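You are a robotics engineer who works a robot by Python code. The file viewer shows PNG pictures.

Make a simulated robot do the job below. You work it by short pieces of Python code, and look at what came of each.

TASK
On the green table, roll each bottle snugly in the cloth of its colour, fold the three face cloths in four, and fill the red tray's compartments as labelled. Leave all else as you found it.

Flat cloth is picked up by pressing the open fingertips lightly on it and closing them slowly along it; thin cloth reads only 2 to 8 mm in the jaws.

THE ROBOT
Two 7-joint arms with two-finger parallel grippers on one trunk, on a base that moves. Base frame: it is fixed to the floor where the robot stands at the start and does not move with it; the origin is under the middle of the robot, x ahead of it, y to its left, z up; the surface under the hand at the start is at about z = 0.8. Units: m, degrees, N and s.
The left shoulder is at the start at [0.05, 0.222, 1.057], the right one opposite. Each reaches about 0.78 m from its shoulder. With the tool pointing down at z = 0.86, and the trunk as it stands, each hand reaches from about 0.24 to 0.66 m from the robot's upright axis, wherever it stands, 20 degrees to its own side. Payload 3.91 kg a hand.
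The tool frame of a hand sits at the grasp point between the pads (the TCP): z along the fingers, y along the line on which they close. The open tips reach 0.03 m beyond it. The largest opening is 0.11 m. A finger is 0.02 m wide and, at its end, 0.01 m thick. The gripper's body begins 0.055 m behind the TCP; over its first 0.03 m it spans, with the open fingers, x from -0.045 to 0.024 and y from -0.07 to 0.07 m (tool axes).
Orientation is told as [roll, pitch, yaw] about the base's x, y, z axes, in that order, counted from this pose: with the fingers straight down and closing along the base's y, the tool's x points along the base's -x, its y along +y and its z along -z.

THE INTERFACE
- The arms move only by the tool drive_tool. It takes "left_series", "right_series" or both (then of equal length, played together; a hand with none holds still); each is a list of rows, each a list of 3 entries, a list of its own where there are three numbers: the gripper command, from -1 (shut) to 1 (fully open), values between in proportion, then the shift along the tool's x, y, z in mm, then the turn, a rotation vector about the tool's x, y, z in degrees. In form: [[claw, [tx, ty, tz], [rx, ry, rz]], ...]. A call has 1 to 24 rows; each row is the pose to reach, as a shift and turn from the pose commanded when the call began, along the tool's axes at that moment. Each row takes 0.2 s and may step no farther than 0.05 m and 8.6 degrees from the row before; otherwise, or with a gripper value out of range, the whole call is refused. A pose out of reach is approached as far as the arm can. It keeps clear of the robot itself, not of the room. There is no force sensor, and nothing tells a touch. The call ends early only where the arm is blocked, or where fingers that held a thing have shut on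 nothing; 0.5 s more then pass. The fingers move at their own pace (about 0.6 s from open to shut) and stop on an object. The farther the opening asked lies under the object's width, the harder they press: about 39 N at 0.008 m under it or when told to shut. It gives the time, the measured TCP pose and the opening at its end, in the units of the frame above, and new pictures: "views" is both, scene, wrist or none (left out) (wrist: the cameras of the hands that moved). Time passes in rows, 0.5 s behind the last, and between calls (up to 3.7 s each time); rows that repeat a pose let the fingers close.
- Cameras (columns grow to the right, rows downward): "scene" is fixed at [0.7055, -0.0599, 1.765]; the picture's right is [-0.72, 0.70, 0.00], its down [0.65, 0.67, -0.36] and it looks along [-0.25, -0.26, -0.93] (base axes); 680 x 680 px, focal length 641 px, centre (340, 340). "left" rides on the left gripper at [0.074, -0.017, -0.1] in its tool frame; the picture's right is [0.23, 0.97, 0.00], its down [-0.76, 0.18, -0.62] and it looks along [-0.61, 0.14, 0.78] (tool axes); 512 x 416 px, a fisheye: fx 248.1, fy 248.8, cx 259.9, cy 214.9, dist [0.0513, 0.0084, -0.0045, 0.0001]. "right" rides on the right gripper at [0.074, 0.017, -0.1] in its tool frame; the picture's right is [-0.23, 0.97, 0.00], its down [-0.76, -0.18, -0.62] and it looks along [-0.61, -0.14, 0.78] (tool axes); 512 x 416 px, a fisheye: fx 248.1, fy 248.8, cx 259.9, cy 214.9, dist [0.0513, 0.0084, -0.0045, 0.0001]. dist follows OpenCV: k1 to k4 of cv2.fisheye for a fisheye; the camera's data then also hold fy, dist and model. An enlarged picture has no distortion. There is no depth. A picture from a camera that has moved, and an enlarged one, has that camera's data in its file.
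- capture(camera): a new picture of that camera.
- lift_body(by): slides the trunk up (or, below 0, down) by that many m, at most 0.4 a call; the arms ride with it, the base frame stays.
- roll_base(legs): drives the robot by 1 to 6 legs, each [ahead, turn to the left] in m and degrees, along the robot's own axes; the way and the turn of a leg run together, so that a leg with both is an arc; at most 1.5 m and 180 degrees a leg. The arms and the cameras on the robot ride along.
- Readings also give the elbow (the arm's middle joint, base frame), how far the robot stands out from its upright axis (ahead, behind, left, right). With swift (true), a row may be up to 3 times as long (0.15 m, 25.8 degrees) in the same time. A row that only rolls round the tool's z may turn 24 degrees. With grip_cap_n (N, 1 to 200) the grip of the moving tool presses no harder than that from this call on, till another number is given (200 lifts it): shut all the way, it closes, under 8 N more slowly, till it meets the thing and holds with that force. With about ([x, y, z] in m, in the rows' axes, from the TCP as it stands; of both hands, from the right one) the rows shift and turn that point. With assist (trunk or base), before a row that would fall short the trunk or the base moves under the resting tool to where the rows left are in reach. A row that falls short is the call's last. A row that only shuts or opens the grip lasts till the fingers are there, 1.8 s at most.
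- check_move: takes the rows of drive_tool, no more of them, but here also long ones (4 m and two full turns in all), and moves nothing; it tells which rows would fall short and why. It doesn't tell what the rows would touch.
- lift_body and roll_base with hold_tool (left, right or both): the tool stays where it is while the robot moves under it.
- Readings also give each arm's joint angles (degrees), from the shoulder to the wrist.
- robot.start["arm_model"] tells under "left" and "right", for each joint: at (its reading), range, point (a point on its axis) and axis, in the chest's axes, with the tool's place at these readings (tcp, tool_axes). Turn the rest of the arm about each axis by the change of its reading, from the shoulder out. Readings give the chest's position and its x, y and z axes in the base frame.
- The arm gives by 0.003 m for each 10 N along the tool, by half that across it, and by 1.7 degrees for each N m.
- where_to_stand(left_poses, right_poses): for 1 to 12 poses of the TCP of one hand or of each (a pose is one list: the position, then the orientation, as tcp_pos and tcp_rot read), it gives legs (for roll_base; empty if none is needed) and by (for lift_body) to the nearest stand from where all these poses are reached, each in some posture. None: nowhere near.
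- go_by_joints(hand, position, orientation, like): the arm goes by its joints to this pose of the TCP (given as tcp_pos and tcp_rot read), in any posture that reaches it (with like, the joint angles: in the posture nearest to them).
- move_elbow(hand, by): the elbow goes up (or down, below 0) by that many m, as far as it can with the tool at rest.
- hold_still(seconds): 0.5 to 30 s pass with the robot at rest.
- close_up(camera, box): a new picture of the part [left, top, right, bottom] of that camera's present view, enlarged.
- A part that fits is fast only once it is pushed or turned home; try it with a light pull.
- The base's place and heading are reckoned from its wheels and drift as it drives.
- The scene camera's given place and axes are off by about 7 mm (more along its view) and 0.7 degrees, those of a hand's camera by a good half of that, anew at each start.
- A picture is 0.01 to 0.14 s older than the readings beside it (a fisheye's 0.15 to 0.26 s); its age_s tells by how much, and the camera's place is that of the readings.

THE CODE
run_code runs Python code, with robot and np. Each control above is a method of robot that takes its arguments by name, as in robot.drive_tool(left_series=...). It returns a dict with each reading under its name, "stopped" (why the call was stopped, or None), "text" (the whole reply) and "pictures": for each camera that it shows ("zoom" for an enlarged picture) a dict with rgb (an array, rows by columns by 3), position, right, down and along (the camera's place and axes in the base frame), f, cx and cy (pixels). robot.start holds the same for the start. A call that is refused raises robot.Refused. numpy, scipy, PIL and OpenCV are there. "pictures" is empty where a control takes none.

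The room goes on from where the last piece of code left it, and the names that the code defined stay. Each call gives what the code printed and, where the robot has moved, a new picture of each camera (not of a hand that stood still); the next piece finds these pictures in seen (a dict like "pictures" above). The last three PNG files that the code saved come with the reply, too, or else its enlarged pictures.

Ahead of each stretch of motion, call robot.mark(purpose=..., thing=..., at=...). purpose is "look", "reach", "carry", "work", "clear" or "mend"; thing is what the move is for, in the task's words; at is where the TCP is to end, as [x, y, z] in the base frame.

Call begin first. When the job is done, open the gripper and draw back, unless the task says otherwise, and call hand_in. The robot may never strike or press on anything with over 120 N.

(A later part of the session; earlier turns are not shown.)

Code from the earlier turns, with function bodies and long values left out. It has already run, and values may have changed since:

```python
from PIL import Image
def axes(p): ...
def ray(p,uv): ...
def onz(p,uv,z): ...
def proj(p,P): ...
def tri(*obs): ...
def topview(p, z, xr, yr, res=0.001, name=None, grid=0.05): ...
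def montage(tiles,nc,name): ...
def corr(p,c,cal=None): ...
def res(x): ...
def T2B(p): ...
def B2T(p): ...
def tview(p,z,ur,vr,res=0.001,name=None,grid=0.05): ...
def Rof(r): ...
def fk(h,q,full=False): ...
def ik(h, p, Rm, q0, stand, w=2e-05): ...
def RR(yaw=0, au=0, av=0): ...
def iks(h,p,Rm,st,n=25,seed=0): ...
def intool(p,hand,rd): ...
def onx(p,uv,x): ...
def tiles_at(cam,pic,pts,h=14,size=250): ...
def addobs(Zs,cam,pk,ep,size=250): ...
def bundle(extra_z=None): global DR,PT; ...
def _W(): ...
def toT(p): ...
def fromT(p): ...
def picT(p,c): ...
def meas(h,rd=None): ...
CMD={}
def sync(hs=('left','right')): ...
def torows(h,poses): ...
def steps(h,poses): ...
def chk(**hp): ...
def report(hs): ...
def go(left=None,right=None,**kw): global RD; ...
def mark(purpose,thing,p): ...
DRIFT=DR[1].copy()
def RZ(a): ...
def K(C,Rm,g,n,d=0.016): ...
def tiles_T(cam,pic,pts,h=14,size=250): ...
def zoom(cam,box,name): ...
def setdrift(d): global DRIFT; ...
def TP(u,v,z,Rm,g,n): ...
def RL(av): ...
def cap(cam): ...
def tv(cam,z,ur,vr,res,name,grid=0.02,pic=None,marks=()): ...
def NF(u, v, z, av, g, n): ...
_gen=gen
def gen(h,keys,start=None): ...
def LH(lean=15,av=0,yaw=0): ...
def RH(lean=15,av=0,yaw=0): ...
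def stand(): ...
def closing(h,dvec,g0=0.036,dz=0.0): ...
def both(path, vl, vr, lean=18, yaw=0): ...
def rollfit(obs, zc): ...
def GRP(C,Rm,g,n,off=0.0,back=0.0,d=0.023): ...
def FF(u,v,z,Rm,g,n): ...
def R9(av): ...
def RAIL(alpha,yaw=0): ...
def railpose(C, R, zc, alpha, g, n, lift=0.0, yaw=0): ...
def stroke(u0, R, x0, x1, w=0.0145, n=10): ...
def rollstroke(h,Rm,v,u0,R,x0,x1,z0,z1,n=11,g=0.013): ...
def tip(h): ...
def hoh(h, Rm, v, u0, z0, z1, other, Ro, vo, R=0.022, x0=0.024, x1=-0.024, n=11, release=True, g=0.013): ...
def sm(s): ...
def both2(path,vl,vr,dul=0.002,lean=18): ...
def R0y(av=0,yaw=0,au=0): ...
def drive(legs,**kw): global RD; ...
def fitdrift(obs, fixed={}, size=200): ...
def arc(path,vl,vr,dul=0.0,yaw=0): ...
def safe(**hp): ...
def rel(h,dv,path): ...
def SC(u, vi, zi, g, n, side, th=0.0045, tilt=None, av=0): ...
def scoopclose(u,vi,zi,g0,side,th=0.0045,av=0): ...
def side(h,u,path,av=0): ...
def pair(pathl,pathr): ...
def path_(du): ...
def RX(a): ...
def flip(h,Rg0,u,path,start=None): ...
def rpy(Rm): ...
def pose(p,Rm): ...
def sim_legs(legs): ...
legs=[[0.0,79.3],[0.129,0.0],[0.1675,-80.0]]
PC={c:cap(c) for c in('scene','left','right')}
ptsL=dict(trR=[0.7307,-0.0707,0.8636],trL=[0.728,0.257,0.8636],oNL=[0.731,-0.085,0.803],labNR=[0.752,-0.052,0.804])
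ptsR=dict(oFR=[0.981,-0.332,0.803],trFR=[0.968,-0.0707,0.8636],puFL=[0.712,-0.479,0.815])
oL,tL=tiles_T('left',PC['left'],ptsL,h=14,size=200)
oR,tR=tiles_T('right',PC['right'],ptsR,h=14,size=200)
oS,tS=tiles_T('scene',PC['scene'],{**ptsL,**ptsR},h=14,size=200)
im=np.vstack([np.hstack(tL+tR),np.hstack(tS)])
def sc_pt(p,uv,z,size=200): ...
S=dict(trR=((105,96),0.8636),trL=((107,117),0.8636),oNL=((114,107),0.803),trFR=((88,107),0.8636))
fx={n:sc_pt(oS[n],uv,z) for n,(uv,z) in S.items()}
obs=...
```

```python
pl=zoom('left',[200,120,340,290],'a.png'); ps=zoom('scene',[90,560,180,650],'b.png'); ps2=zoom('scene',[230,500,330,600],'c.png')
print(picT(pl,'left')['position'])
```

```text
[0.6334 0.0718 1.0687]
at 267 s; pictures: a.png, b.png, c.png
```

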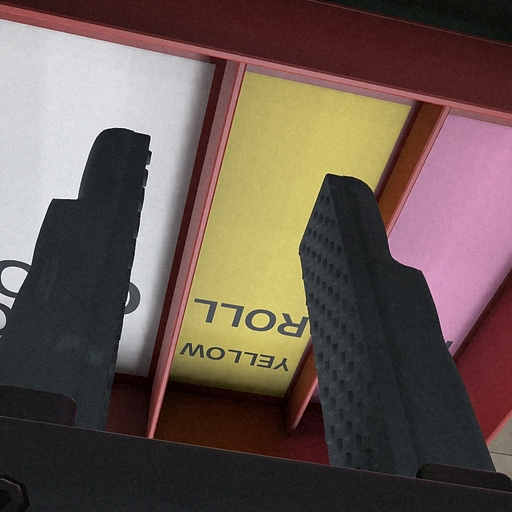

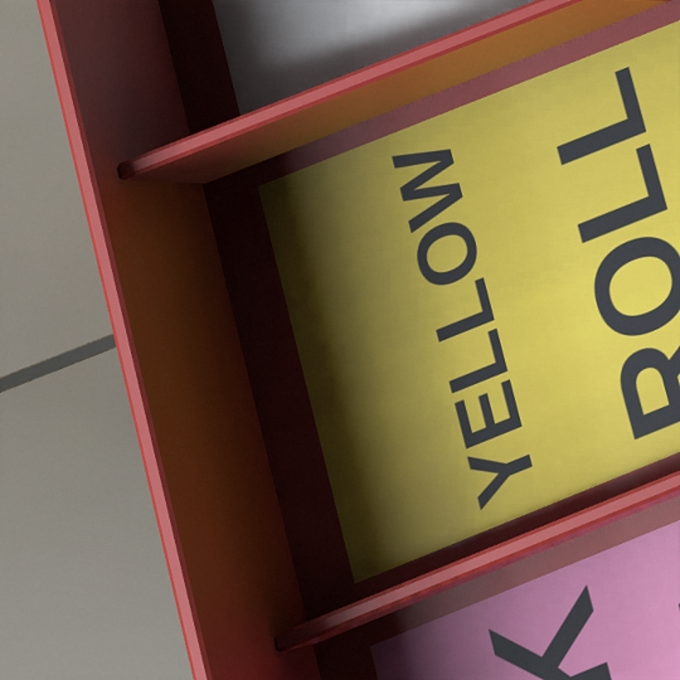

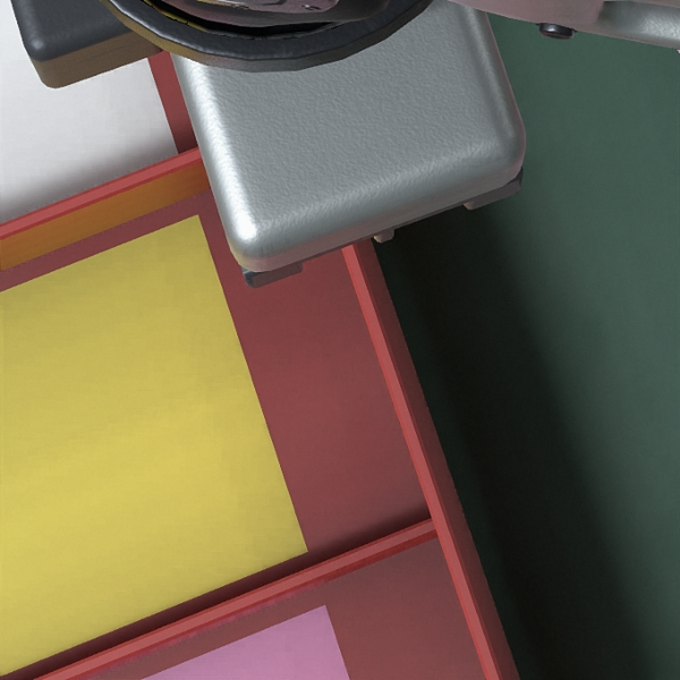

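```python
L_,S_=picT(pl,'left'),picT(ps,'scene')
for n,a,b in [('div2 far top',(293,428),(281,642)),('ylab FR',(168,381),(260,187)),('ylab FL',(283,397),(354,582))]:
    print(n,tri((L_,a),(S_,b)))
def onu(q,uv,u):
    o,d=ray(q,uv); return o+d*(u-o[0])/d[0]
print('div1 top',onu(S_,(124,171),0.9695),'div1 foot',onu(S_,(203,184),0.9695),'div2 top',onu(S_,(281,642),0.9695),'wall top',onu(S_,(125,340),0.9710))
for z in (0.82,0.83,0.84,0.85): print(z,onz(L_,(236,64),z),onz(L_,(447,108),z))
```

```text
div2 far top (array([0.9694, 0.1789, 0.8214]), [0.0017, 0.0017])
ylab FR (array([0.9595, 0.1014, 0.8075]), [0.0006, 0.0006])
ylab FL (array([0.9601, 0.1721, 0.806 ]), [0.0003, 0.0003])
div1 top [0.9695 0.0948 0.8487] div1 foot [0.9695 0.0966 0.8074] div2 top [0.9695 0.1775 0.8236] wall top [0.971  0.1236 0.8633]
0.82 [0.7515 0.0963 0.82  ] [0.7512 0.1807 0.82  ]
0.83 [0.7467 0.0953 0.83  ] [0.7465 0.1763 0.83  ]
0.84 [0.742  0.0943 0.84  ] [0.7417 0.1719 0.84  ]
0.85 [0.7372 0.0933 0.85  ] [0.737  0.1676 0.85  ]
at 267 s; pictures: none, as the robot has not moved
```

```python
tv('scene',0.803,(0.70,0.80),(-0.36,-0.06),0.0003,'c.png',grid=0.01)
av=-22; R=R0y(av)
L=_gen('left',[TP(0.722,-0.06,0.935,R0y(-15),0.034,4),TP(0.730,-0.112,0.89,R,0.034,3),TP(0.738,-0.112,0.838,R,0.034,3)])
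Rr=_gen('right',[TP(0.765,-0.335,0.91,R,0.034,4),TP(0.742,-0.311,0.875,R,0.034,3),TP(0.738,-0.311,0.838,R,0.034,3)])
safe(left=L,right=Rr)
mark('reach','orange face cloth',[0.727,-0.112,0.866])
go(left=L,right=Rr)
tv('left',0.803,(0.70,0.80),(-0.16,-0.05),0.0002,'a.png',grid=0.01); tv('right',0.803,(0.70,0.80),(-0.37,-0.26),0.0002,'b.png',grid=0.01)
```

```text
left at [ 0.7269 -0.1121  0.866 ] err mm [ 0.1 -0.1  0.2] deg [-0.1  0.  -0.2] grip 0.0351 q [108.8, 38.9, -115.9, 112.1, -103.7, 65.4, -103.0] elbow [0.54 0.14 1.13]
right at [ 0.7265 -0.3109  0.8652] err mm [-0.3  0.1 -0.6] deg [-0.1 -0.   0.1] grip 0.0341 q [102.3, 23.2, -107.4, 104.0, -104.5, 71.7, -96.0] elbow [ 0.58 -0.58  1.11]
t 269.8 chest [ 0.253 -0.255  1.058] stopped None
at 270 s; pictures: scene, right, left, c.png, a.png, b.png
```

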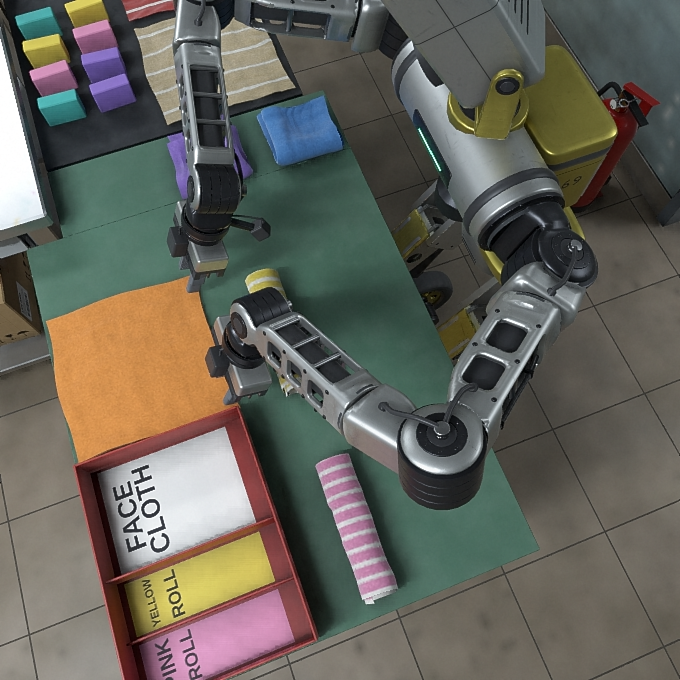

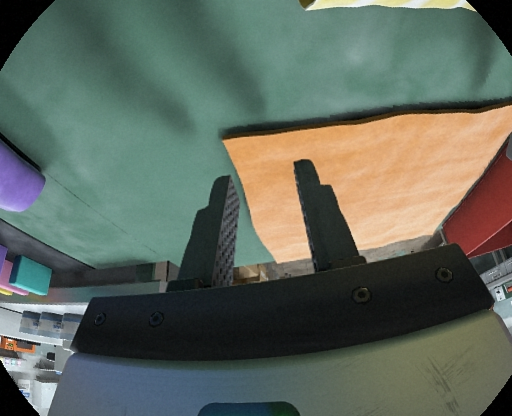

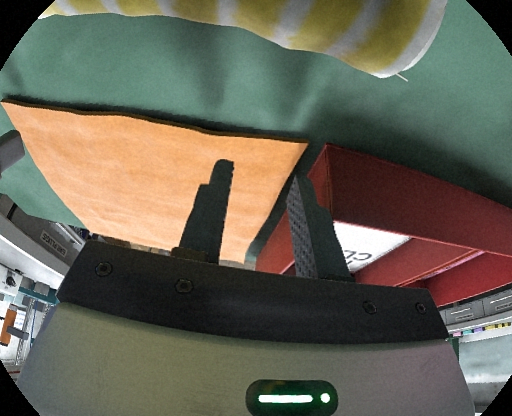

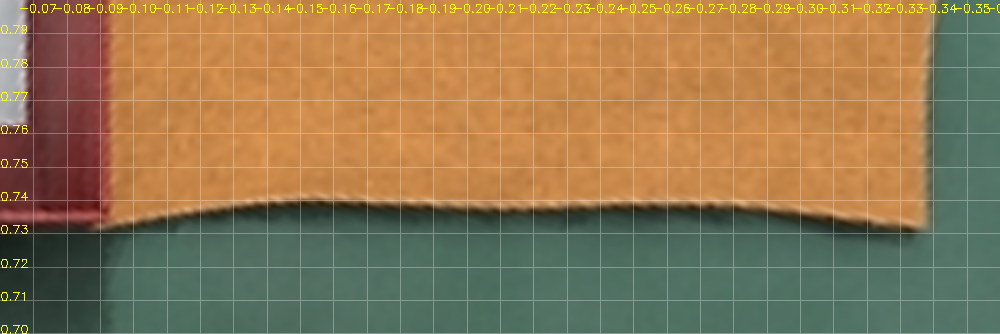

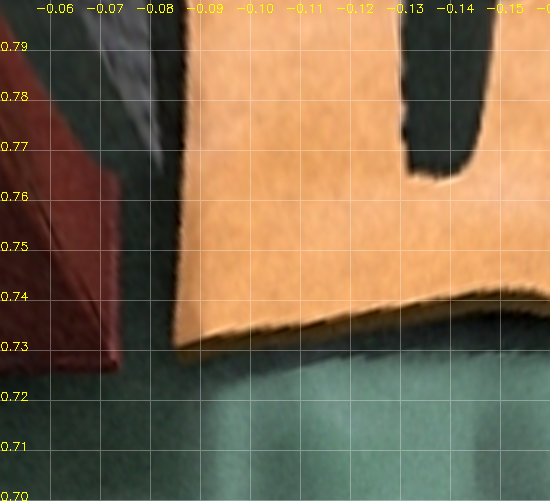

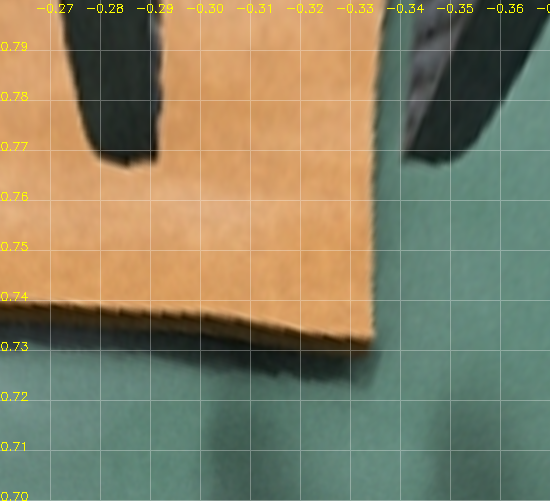

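```python
R=R0y(-22); zt=0.8052
L=_gen('left',[TP(0.752,-0.1115,0.814,R,0.034,2),TP(0.7545,-0.1115,zt,R,0.034,2),TP(0.7545,-0.1115,zt,R,0.034,1)])
Rr=_gen('right',[TP(0.752,-0.3105,0.814,R,0.034,2),TP(0.7545,-0.3105,zt,R,0.034,2),TP(0.7545,-0.3105,zt,R,0.034,1)])
mark('reach','orange face cloth',[0.743,-0.1235,0.833])
go(left=L,right=Rr)
go(left=closing('left',[0,-0.012,0],g0=0.034),right=closing('right',[0,0.012,0],g0=0.034),grip_cap_n=20)
zoom('left',[200,100,340,240],'a.png'); zoom('right',[190,100,330,240],'b.png')
```

```text
left at [ 0.7435 -0.1119  0.8348] err mm [ 0.2 -0.4  1.8] deg [-0.1  0.1  0.2] grip 0.032 q [105.2, 36.4, -118.3, 107.1, -106.3, 61.4, -103.1] elbow [0.55 0.13 1.12]
right at [ 0.7429 -0.3101  0.8345] err mm [-0.3  0.4  1.5] deg [ 0.  -0.1  0.1] grip 0.0341 q [98.4, 21.6, -109.3, 99.3, -107.5, 68.6, -97.3] elbow [ 0.58 -0.57  1.09]
t 271.7 chest [ 0.252 -0.255  1.058] stopped None
left at [ 0.7433 -0.1231  0.8348] err mm [0.1 0.4 1.8] deg [ 0.1 -0.4  0.2] grip 0.0039 q [104.9, 34.5, -117.8, 106.9, -106.9, 62.0, -101.1] elbow [0.55 0.12 1.12]
right at [ 0.7433 -0.2984  0.8343] err mm [0.1 0.1 1.3] deg [ 0.1 -0.3 -0.1] grip 0.0036 q [98.1, 19.6, -108.9, 98.0, -107.6, 68.9, -96.3] elbow [ 0.58 -0.56  1.09]
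t 273.4 chest [ 0.252 -0.255  1.058] stopped None
at 273 s; pictures: scene, right, left, a.png, b.png
```

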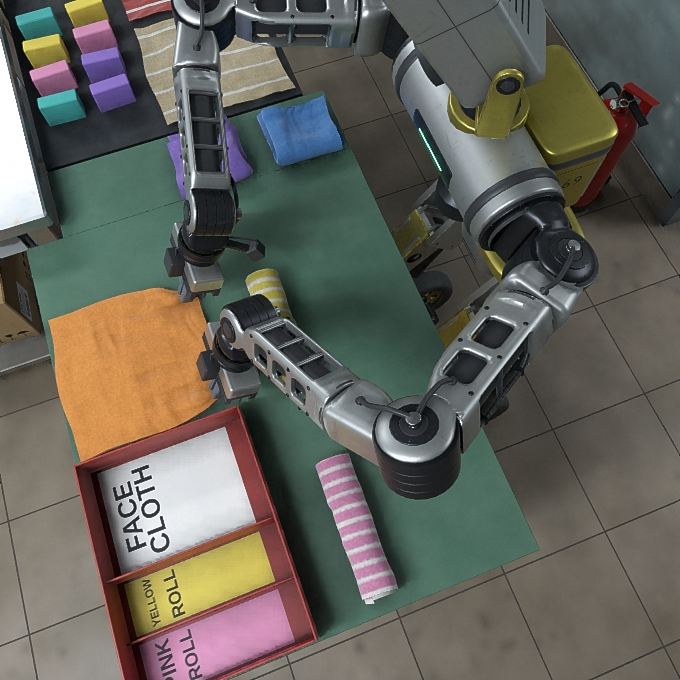

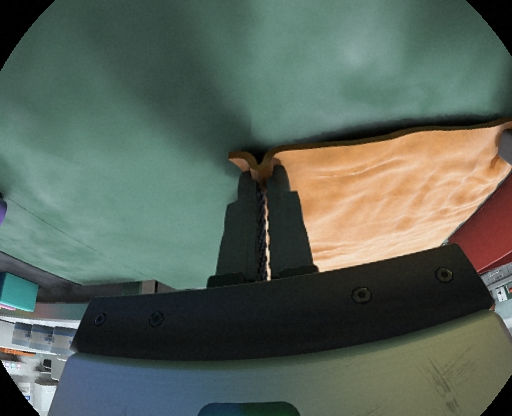

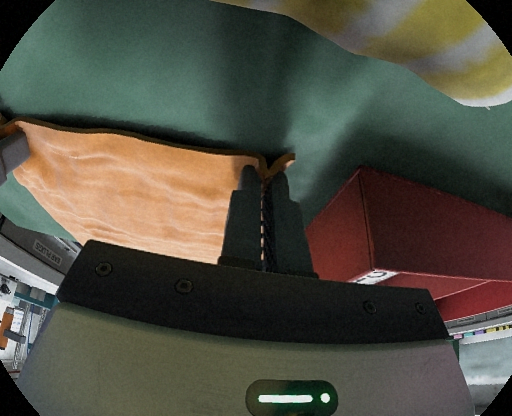

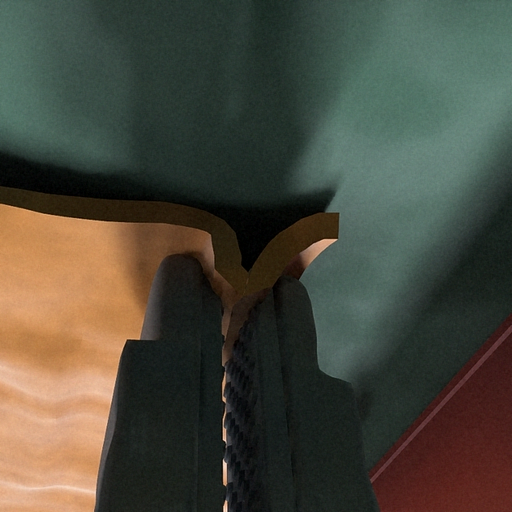

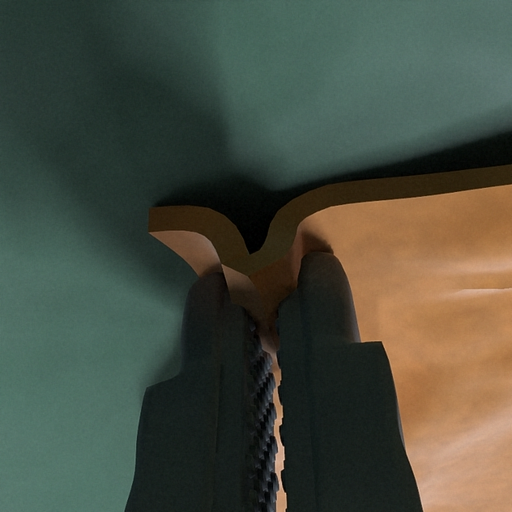

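```python
vl,vr=-0.1235,-0.2985
path=[(0.742,-0.012,0.845,-20,3),(0.705,-0.045,0.885,-12,4),(0.665,-0.080,0.900,-4,4)]
pp=pair([(u,vl+dv,z,a,0.0,n) for u,dv,z,a,n in path],[(u,vr+dv,z,a,0.0,n) for u,dv,z,a,n in path])
safe(**pp)
mark('work','orange face cloth',[0.663,vl-0.08,0.93])
go(**pp)
tv('scene',0.803,(0.58,1.0),(-0.50,-0.05),0.0006,'a.png')
```

```text
left at [ 0.6628 -0.2039  0.93  ] err mm [-0.1 -0.4  0.1] deg [ 0.  -0.1  0.2] grip 0.0042 q [112.2, 24.2, -104.3, 104.7, -75.6, 79.8, -102.3] elbow [0.57 0.07 1.16]
right at [ 0.6629 -0.3788  0.9302] err mm [ 0.  -0.3  0.3] deg [ 0.  -0.1  0.1] grip 0.0039 q [108.6, 37.3, -100.4, 110.4, -79.7, 84.6, -109.0] elbow [ 0.54 -0.64  1.14]
t 276.1 chest [ 0.253 -0.255  1.059] stopped None
at 276 s; pictures: scene, right, left, a.png
```

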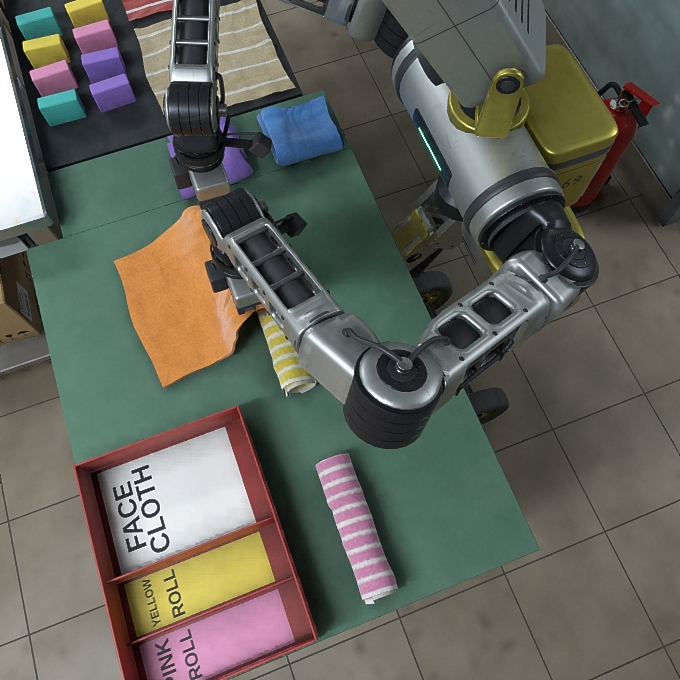

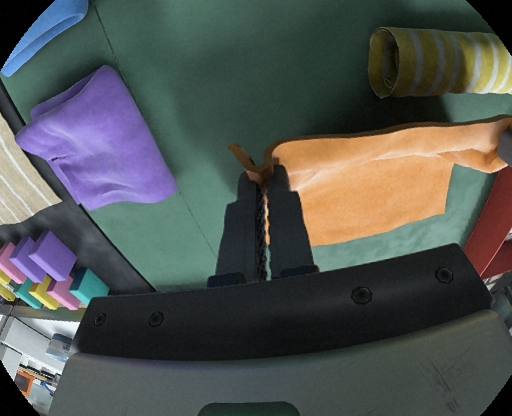

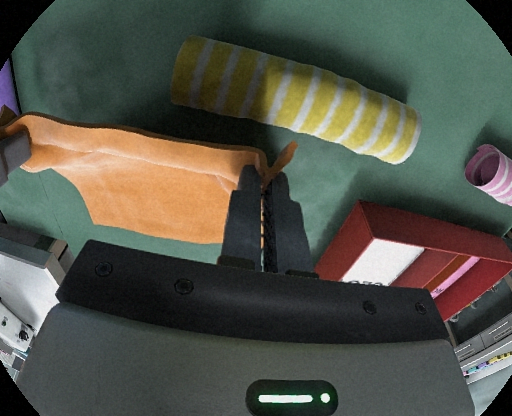

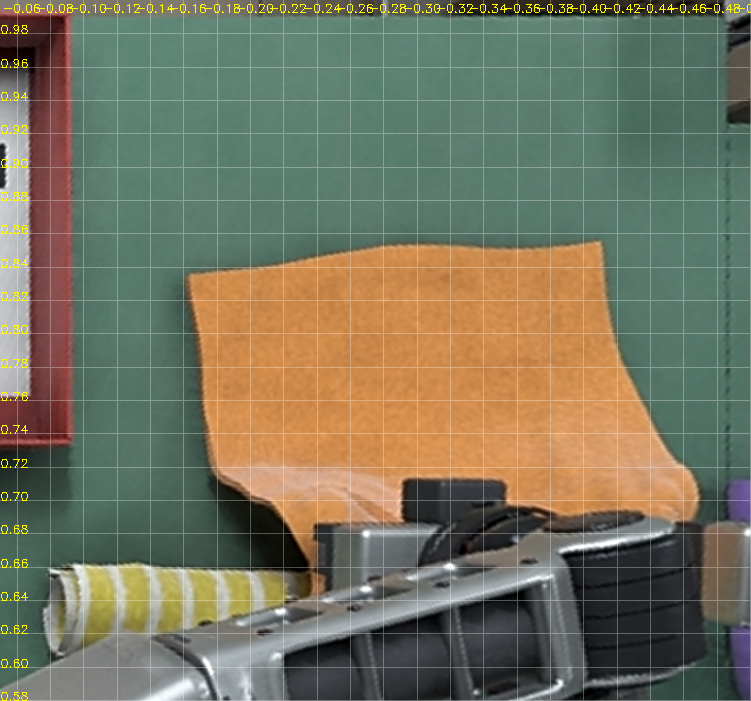

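```python
yo=4.6; e1=np.array([np.cos(np.radians(yo)),np.sin(np.radians(yo))]); e2=np.array([-e1[1],e1[0]]); Fo=np.array([0.846,-0.287])
def oarc(path,st=None):
    out={}
    for h,s in(('left',1),('right',-1)):
        out[h]=_gen(h,[TP(*(Fo+(o-0.123)*e1+s*w*e2),z,R0y(a,yo),g,n) for o,z,a,g,n,w in path],st[h][-1][:2] if st else None)
    return out
pp=oarc([(-0.045,0.883,3,0.0,3,0.0875),(-0.016,0.879,9,0.0,2,0.0875),(0.025,0.867,15,0.0,3,0.0875),(0.052,0.850,18,0.0,3,0.0875)])
safe(**pp)
mark('work','orange face cloth',[0.778,-0.205,0.879])
go(**pp)
tv('scene',0.806,(0.62,0.92),(-0.48,-0.10),0.0005,'a.png'); tv('left',0.81,(0.66,0.90),(-0.44,-0.12),0.0004,'b.png'); tv('right',0.81,(0.66,0.90),(-0.44,-0.12),0.0004,'c.png')
```

```text
left at [ 0.7774 -0.2051  0.8782] err mm [-0.1 -0.4 -0.3] deg [-0.2 -0.1 -0.1] grip 0.0042 q [95.7, 4.3, -104.6, 44.8, -63.4, 97.0, -135.9] elbow [ 0.6  -0.03  1.08]
right at [ 0.7916 -0.3795  0.8787] err mm [ 0.1 -0.4  0.2] deg [ 0.1 -0.4 -0.1] grip 0.0039 q [94.9, 10.2, -102.5, 44.3, -69.9, 100.8, -151.4] elbow [ 0.6  -0.51  1.08]
t 279.0 chest [ 0.253 -0.255  1.058] stopped None
at 279 s; pictures: scene, right, left, a.png, b.png, c.png
```

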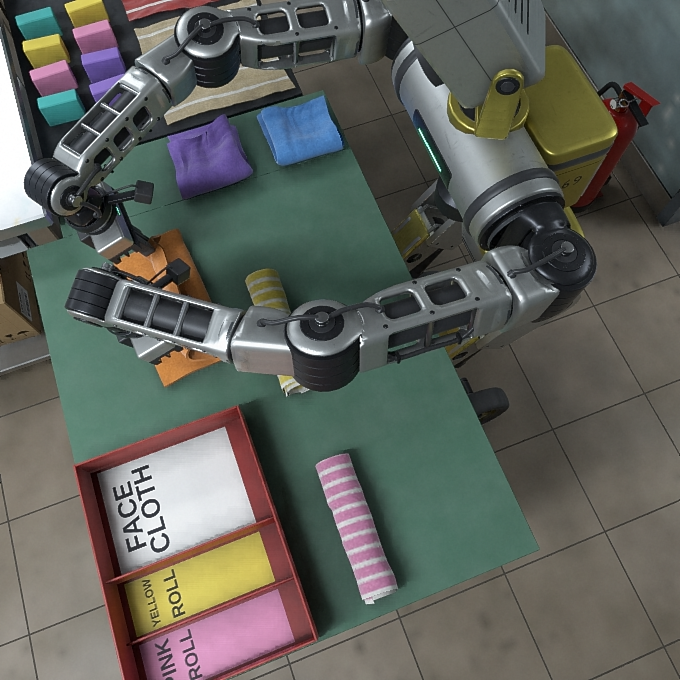

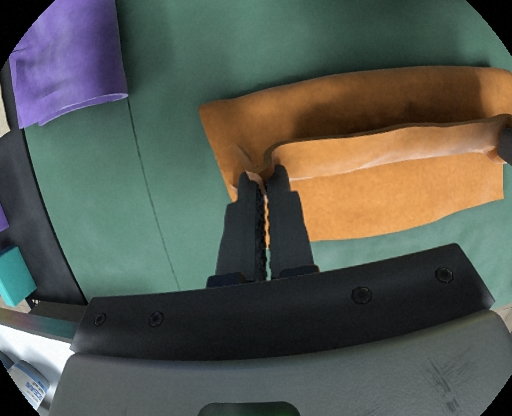

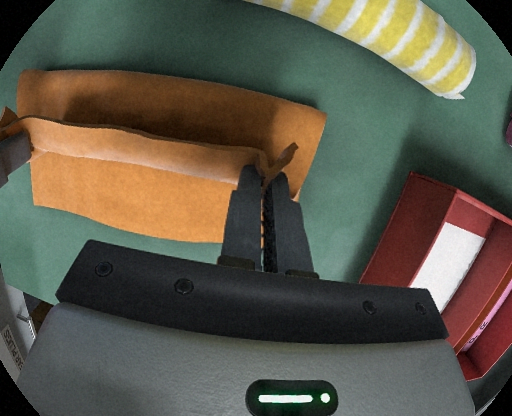

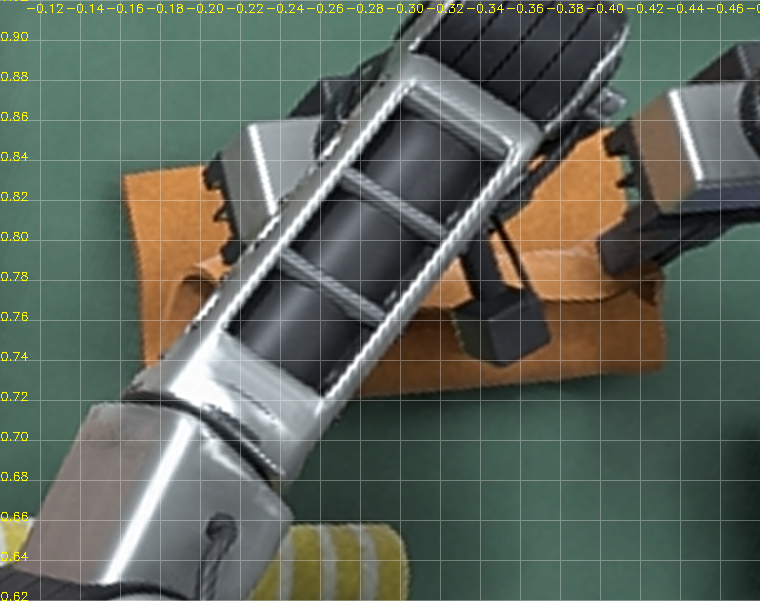

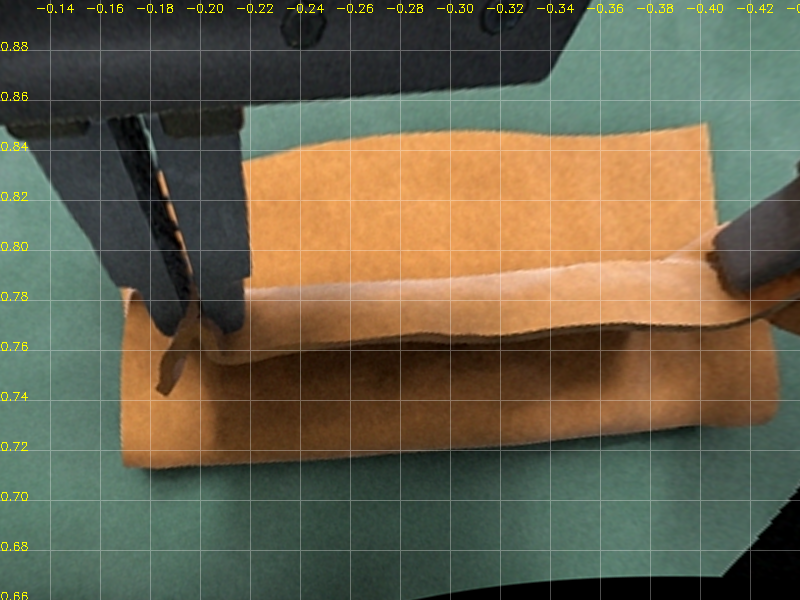

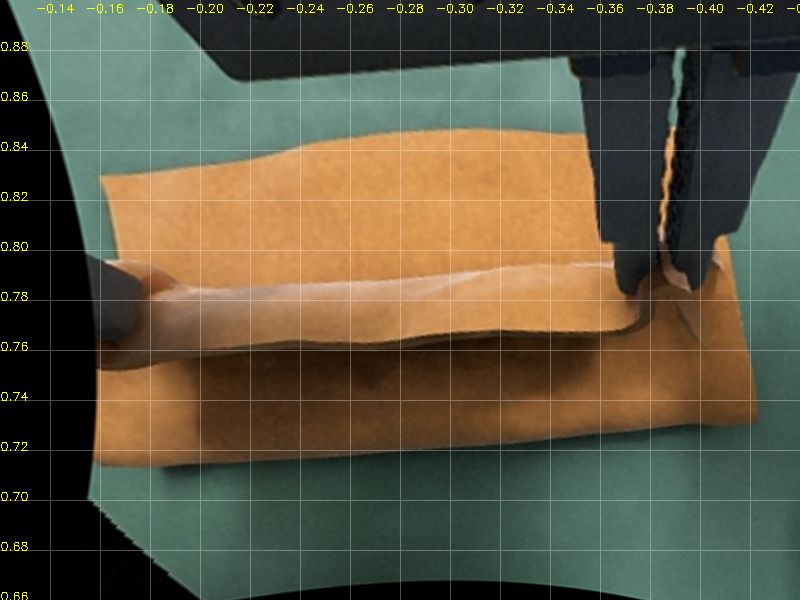

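```python
p1=oarc([(0.060,0.842,18,0.0,2,0.0875)])
p2=oarc([(0.061,0.842,18,0.016,1,0.092),(0.064,0.844,17,0.030,2,0.100),(0.085,0.862,10,0.034,2,0.108),(0.100,0.895,0,0.038,3,0.112)],st=p1)
safe(left=p1['left']+p2['left'],right=p1['right']+p2['right'])
go(**p1)
mark('clear','orange face cloth',[0.81,-0.178,0.925])
go(**p2)
tv('left',0.808,(0.66,0.90),(-0.44,-0.12),0.0004,'b.png'); tv('right',0.808,(0.66,0.90),(-0.44,-0.12),0.0004,'c.png')
```

```text
left at [ 0.7852 -0.2035  0.8706] err mm [-0.2  0.6  0.1] deg [-0.2 -0.2 -0.1] grip 0.0042 q [94.5, 2.5, -104.9, 40.2, -63.9, 97.4, -138.5] elbow [ 0.6  -0.04  1.08]
right at [ 0.7989 -0.3787  0.8711] err mm [-0.6 -0.2  0.6] deg [ 0.1 -0.4 -0.2] grip 0.0039 q [93.7, 7.9, -102.8, 39.4, -70.4, 100.9, -153.9] elbow [ 0.6  -0.5   1.07]
t 279.9 chest [ 0.253 -0.255  1.058] stopped None
left at [ 0.8144 -0.1776  0.925 ] err mm [ 0.3 -0.4  0. ] deg [ 0.  -0.1 -0.2] grip 0.0372 q [104.6, 11.8, -107.1, 57.5, -70.5, 86.2, -132.2] elbow [0.59 0.01 1.13]
right at [ 0.8326 -0.4008  0.9247] err mm [ 0.6 -0.3 -0.3] deg [-0.2  0.2 -0.3] grip 0.0369 q [101.3, 17.2, -101.8, 53.6, -76.4, 90.0, -149.5] elbow [ 0.59 -0.55  1.11]
t 281.9 chest [ 0.253 -0.255  1.058] stopped None
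at 282 s; pictures: scene, right, left, b.png, c.png
```

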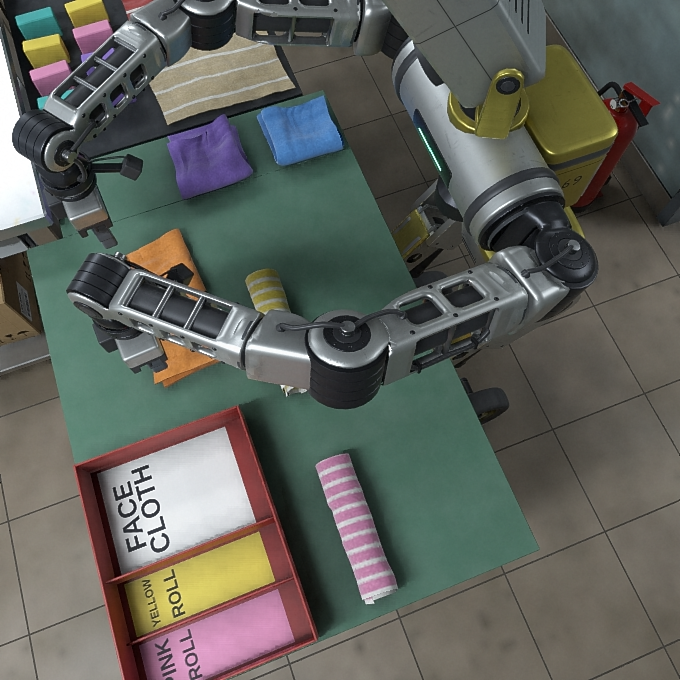

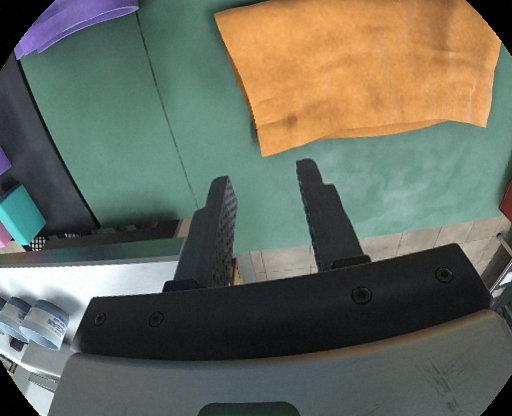

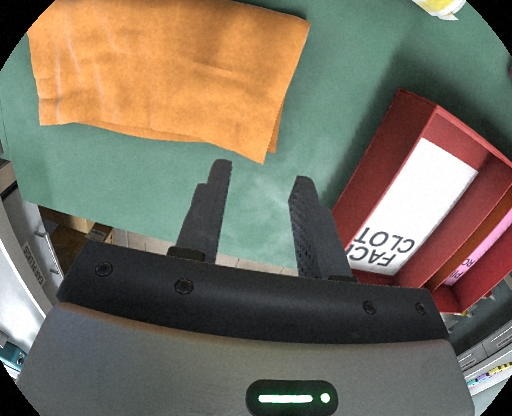

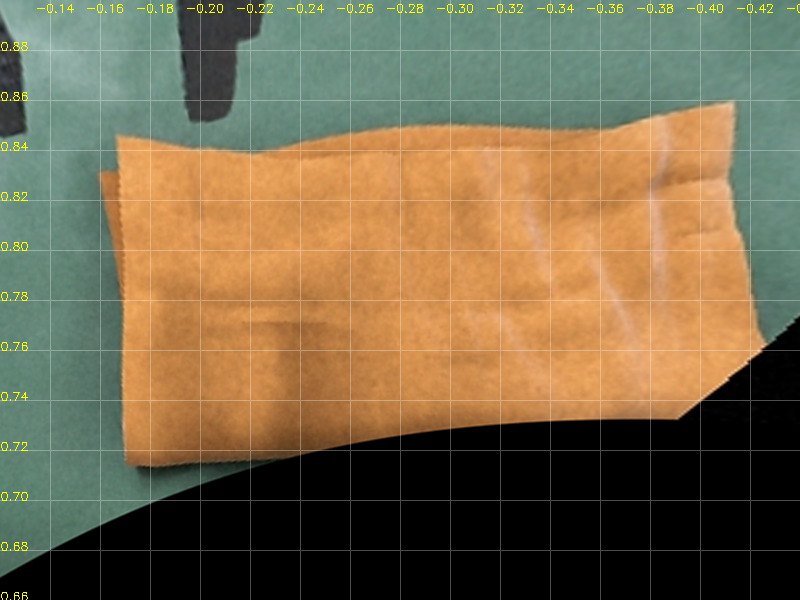

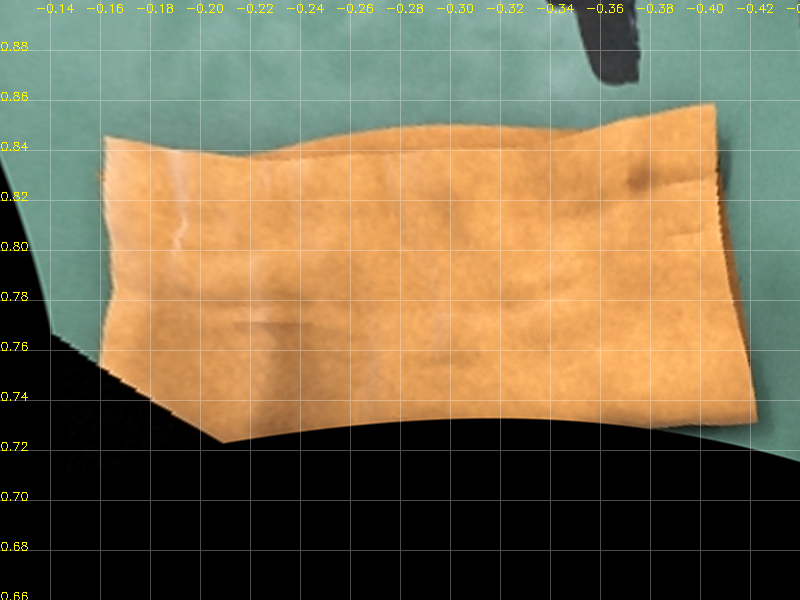

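```python
def loc(keys,O,psi):
    Z=RZ(psi); O=np.array([O[0],O[1],0.0])
    return [(O+Z@np.array(k[0]),Z@k[1])+tuple(k[2:]) for k in keys]
Oo=(0.7795,-0.168); po=3.5; avo=-6; zi=0.8038+0.01*np.sin(np.radians(6))
Rr=_gen('right',[TP(0.795,-0.26,0.885,RR(0,-3,avo),0.038,7)]+loc([SC(-0.002,-0.034,0.845,0.038,5,1,av=avo)],Oo,po))
L=_gen('left',[TP(0.74,-0.05,0.935,R0y(0,45),0.05,6),TP(0.64,-0.02,0.94,R0y(0,85),0.07,6)])
safe(left=L,right=Rr)
mark('reach','orange face cloth',Rr[-1][0])
go(left=L,right=Rr)
tv('right',0.806,(0.68,0.88),(-0.32,-0.12),0.0003,'a.png',grid=0.01); tv('scene',0.806,(0.68,0.88),(-0.45,-0.12),0.0004,'b.png')
```

```text
left at [ 0.6404 -0.0201  0.9703] err mm [ 0.4 -0.1  0.3] deg [-0.1  0.2  0.2] grip 0.0702 q [128.7, 55.5, -116.7, 114.2, -68.2, 87.4, -41.3] elbow [0.46 0.2  1.17]
right at [ 0.7752 -0.181   0.8729] err mm [-0.1 -0.5  0. ] deg [-0.   0.2 -0. ] grip 0.0369 q [97.7, -12.6, -105.4, 47.7, -80.8, 83.8, -124.5] elbow [ 0.59 -0.4   1.09]
t 284.8 chest [ 0.253 -0.255  1.059] stopped None
at 285 s; pictures: scene, right, left, a.png, b.png
```

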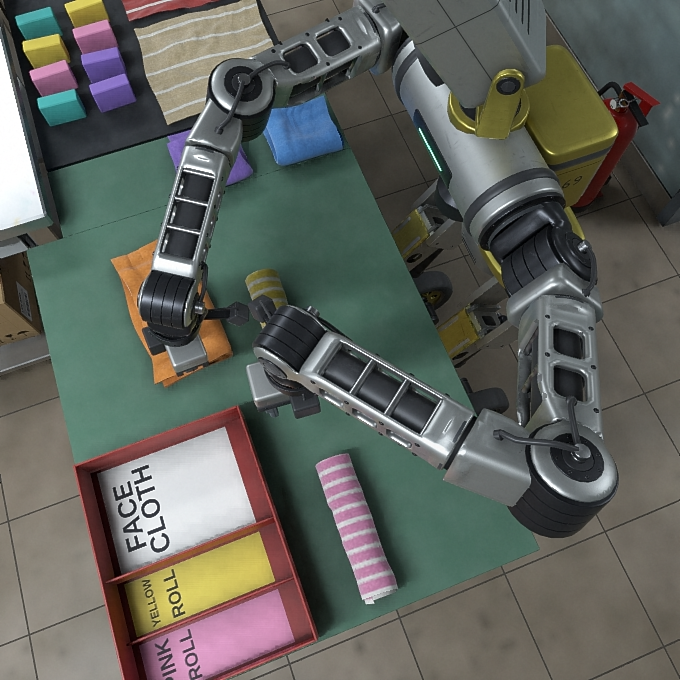

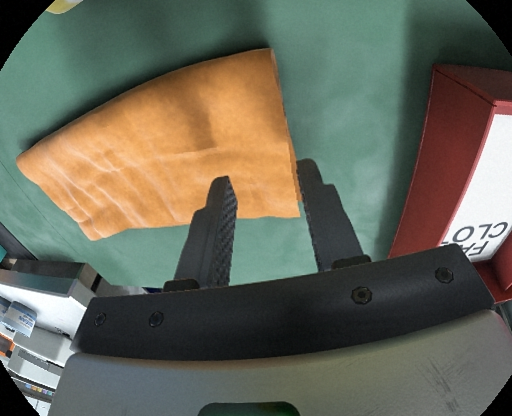

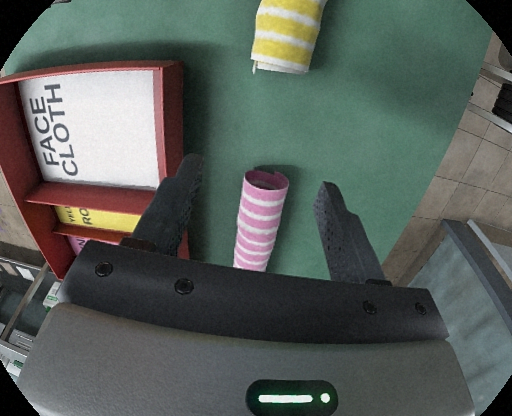

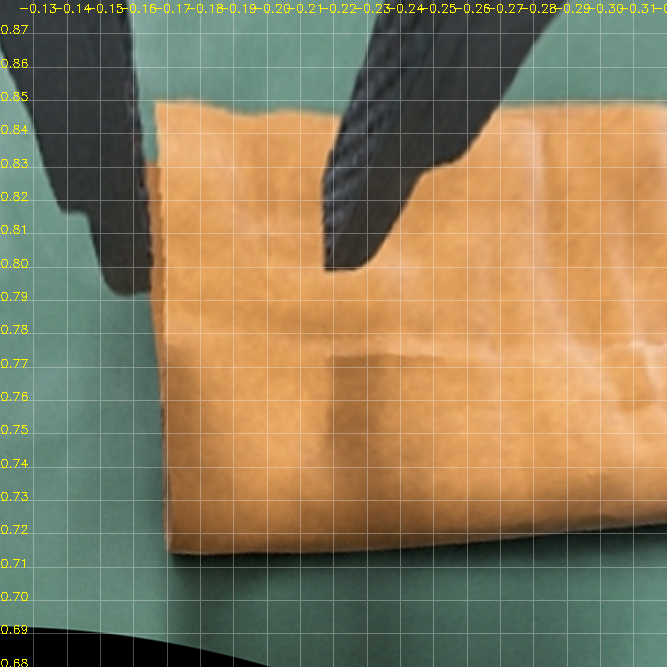

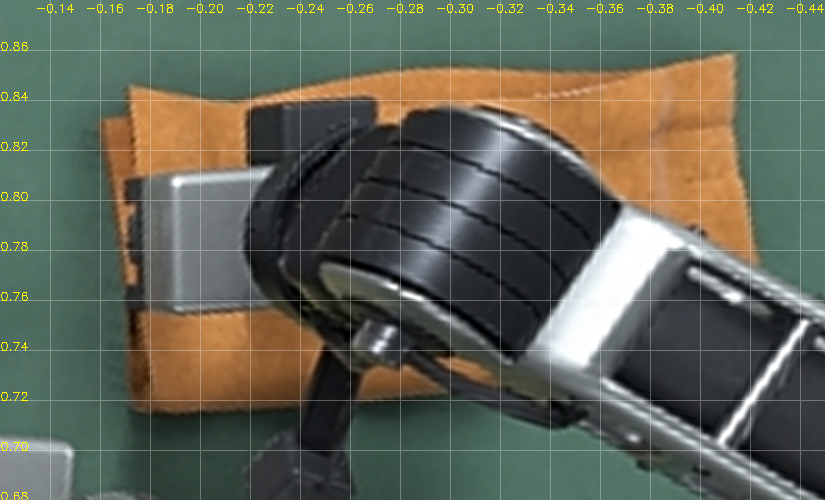

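```python
vi=-0.0335
a=_gen('right',loc([SC(0,vi,0.814,0.038,2,1,av=avo),SC(0,vi,zi,0.038,2,1,av=avo),SC(0,vi,zi,0.038,1,1,av=avo)],Oo,po))
b=loc(scoopclose(0,vi,zi,0.038,1,av=avo),Oo,po)
safe(right=a+b)
mark('reach','orange face cloth',b[-1][0])
go(right=a); go(right=b,grip_cap_n=25)
zoom('right',[170,70,350,250],'a.png')
Rg0=CMD['right'][1].copy(); t0=tip('right'); print(t0)
```

```text
right at [ 0.7778 -0.18    0.8344] err mm [ 0.6 -0.1  1.7] deg [-0.   0.1 -0.1] grip 0.0369 q [93.4, -13.8, -107.4, 45.4, -82.7, 80.5, -124.9] elbow [ 0.59 -0.39  1.07]
t 285.9 chest [ 0.252 -0.255  1.059] stopped None
right at [ 0.7781 -0.1904  0.8352] err mm [0.2 0.2 1.8] deg [ 0.  -0.3 -0.3] grip 0.0086 q [93.5, -18.1, -110.7, 40.2, -84.2, 86.0, -125.4] elbow [ 0.58 -0.37  1.07]
t 288.2 chest [ 0.253 -0.255  1.059] stopped None
[ 0.7814 -0.1976  0.8044]
at 288 s; pictures: scene, right, a.png
```

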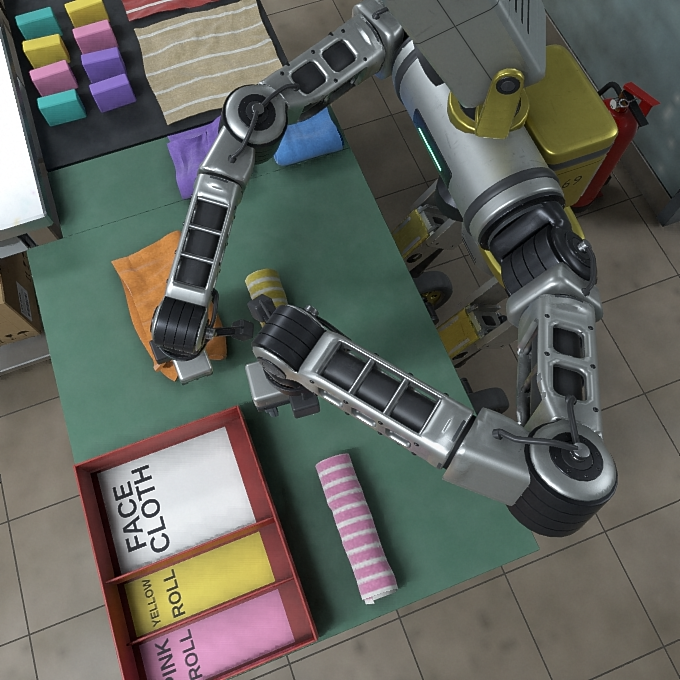

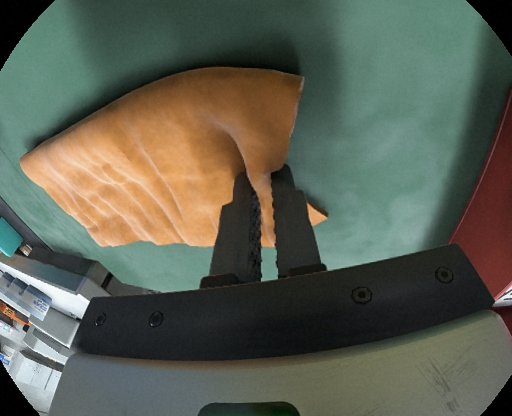

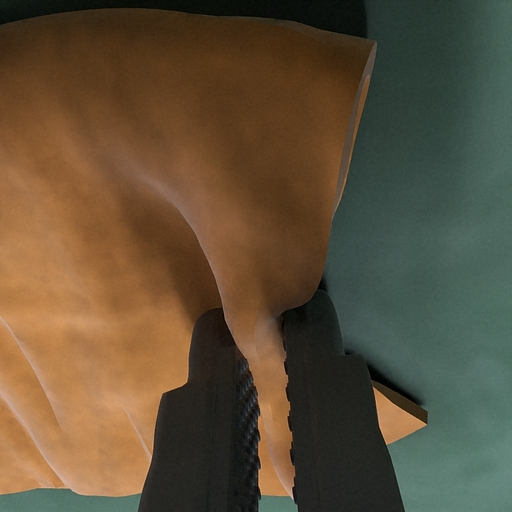

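```python
Rl=RZ(-po)@Rg0; ap=-0.124
def oflip(path,start=None): return gen('right',loc([TP(0,ap+v,z,RX(a)@Rl,g,n) for v,z,a,g,n in path],Oo,po),start=start)
a=oflip([(0.08,0.838,8,0.0,2),(0.045,0.87,22,0.0,3),(-0.007,0.88,38,0.0,3),(-0.05,0.868,52,0.0,3),(-0.07,0.85,58,0.0,2)])
safe(right=a)
mark('work','orange face cloth',a[-1][0])
go(right=a)
tv('scene',0.815,(0.68,0.88),(-0.47,-0.20),0.0004,'b.png'); zoom('scene',[100,210,230,340],'a.png')
```

```text
right at [ 0.7899 -0.3828  0.8712] err mm [ 0.3 -0.2 -0.2] deg [-0.   0.2  0.1] grip 0.0065 q [80.4, 41.8, -84.4, 77.2, -58.8, 61.8, -155.7] elbow [ 0.53 -0.66  1.02]
t 291.3 chest [ 0.253 -0.255  1.058] stopped None
at 291 s; pictures: scene, right, b.png, a.png
```

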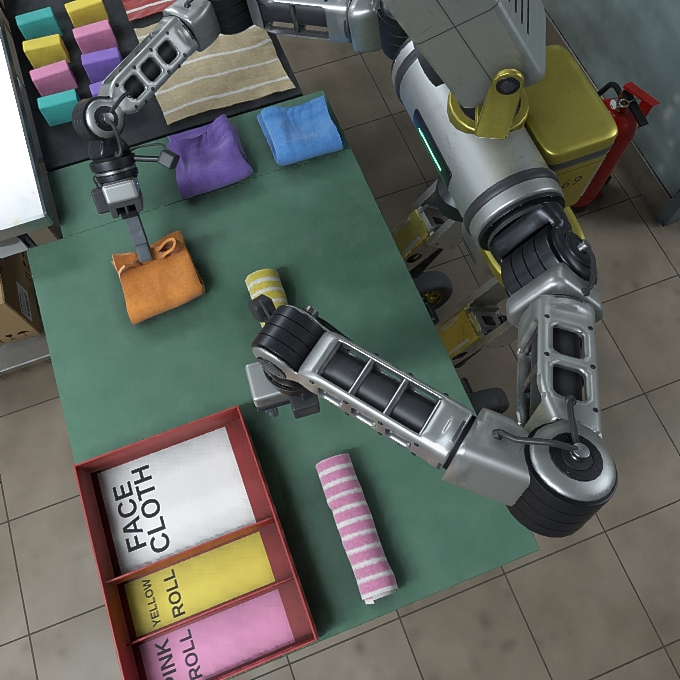

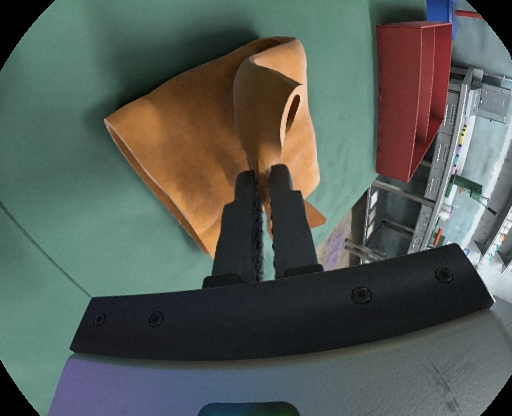

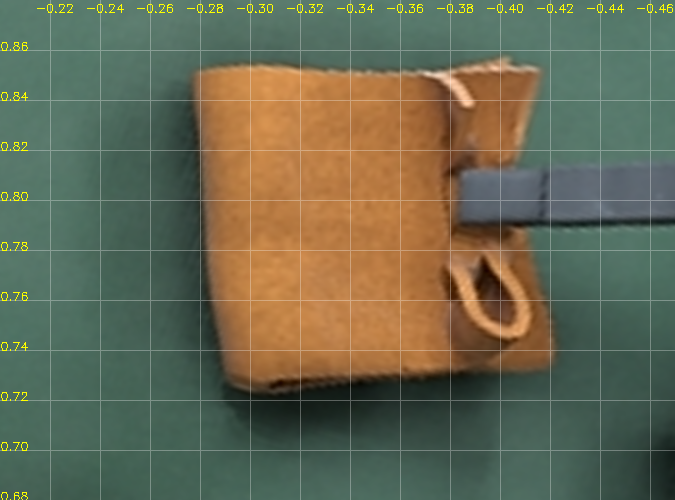

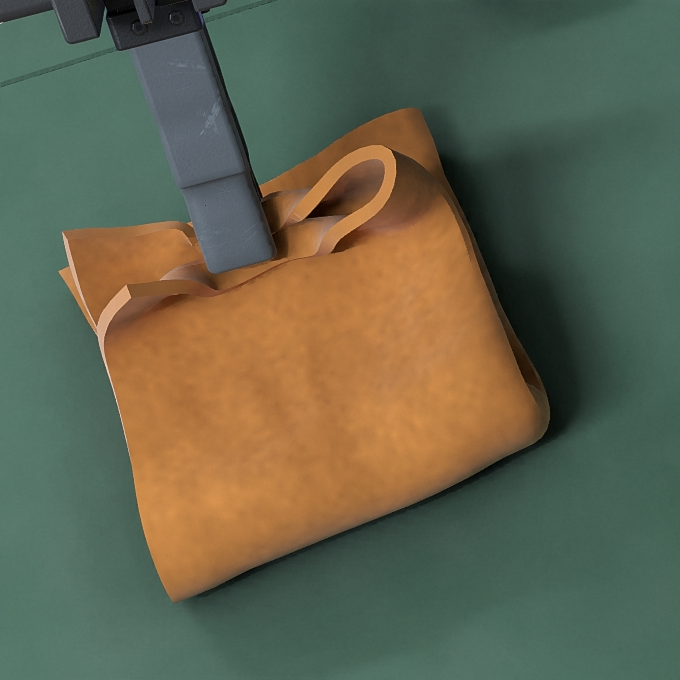

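```python
a=oflip([(-0.087,0.836,58,0.0,4)])
b=oflip([(-0.088,0.837,58,0.016,1),(-0.090,0.840,58,0.028,2),(-0.116,0.853,58,0.03,3),(-0.134,0.89,45,0.03,3),(-0.13,0.93,22,0.034,4)],start=a[-1][:2])
safe(right=a+b)
go(right=a)
mark('clear','orange face cloth',b[-1][0])
go(right=b)
tv('scene',0.815,(0.68,0.88),(-0.47,-0.20),0.0004,'b.png'); ps=zoom('scene',[100,210,230,340],'a.png'); pr=zoom('right',[150,0,400,250],'c.png')
```

```text
right at [ 0.7906 -0.3997  0.8576] err mm [-0.1 -0.1  0.2] deg [-0.   0.2 -0. ] grip 0.0065 q [78.6, 43.1, -83.9, 75.9, -58.3, 62.3, -158.9] elbow [ 0.53 -0.67  1.01]
t 292.6 chest [ 0.253 -0.255  1.058] stopped None
right at [ 0.7924 -0.4269  0.9604] err mm [ 0.2 -0.9  0.9] deg [-0.1 -0.2 -0.1] grip 0.0338 q [103.4, 34.7, -94.3, 77.4, -77.5, 85.8, -139.3] elbow [ 0.55 -0.63  1.12]
t 295.8 chest [ 0.253 -0.255  1.058] stopped None
at 296 s; pictures: scene, right, b.png, a.png, c.png
```

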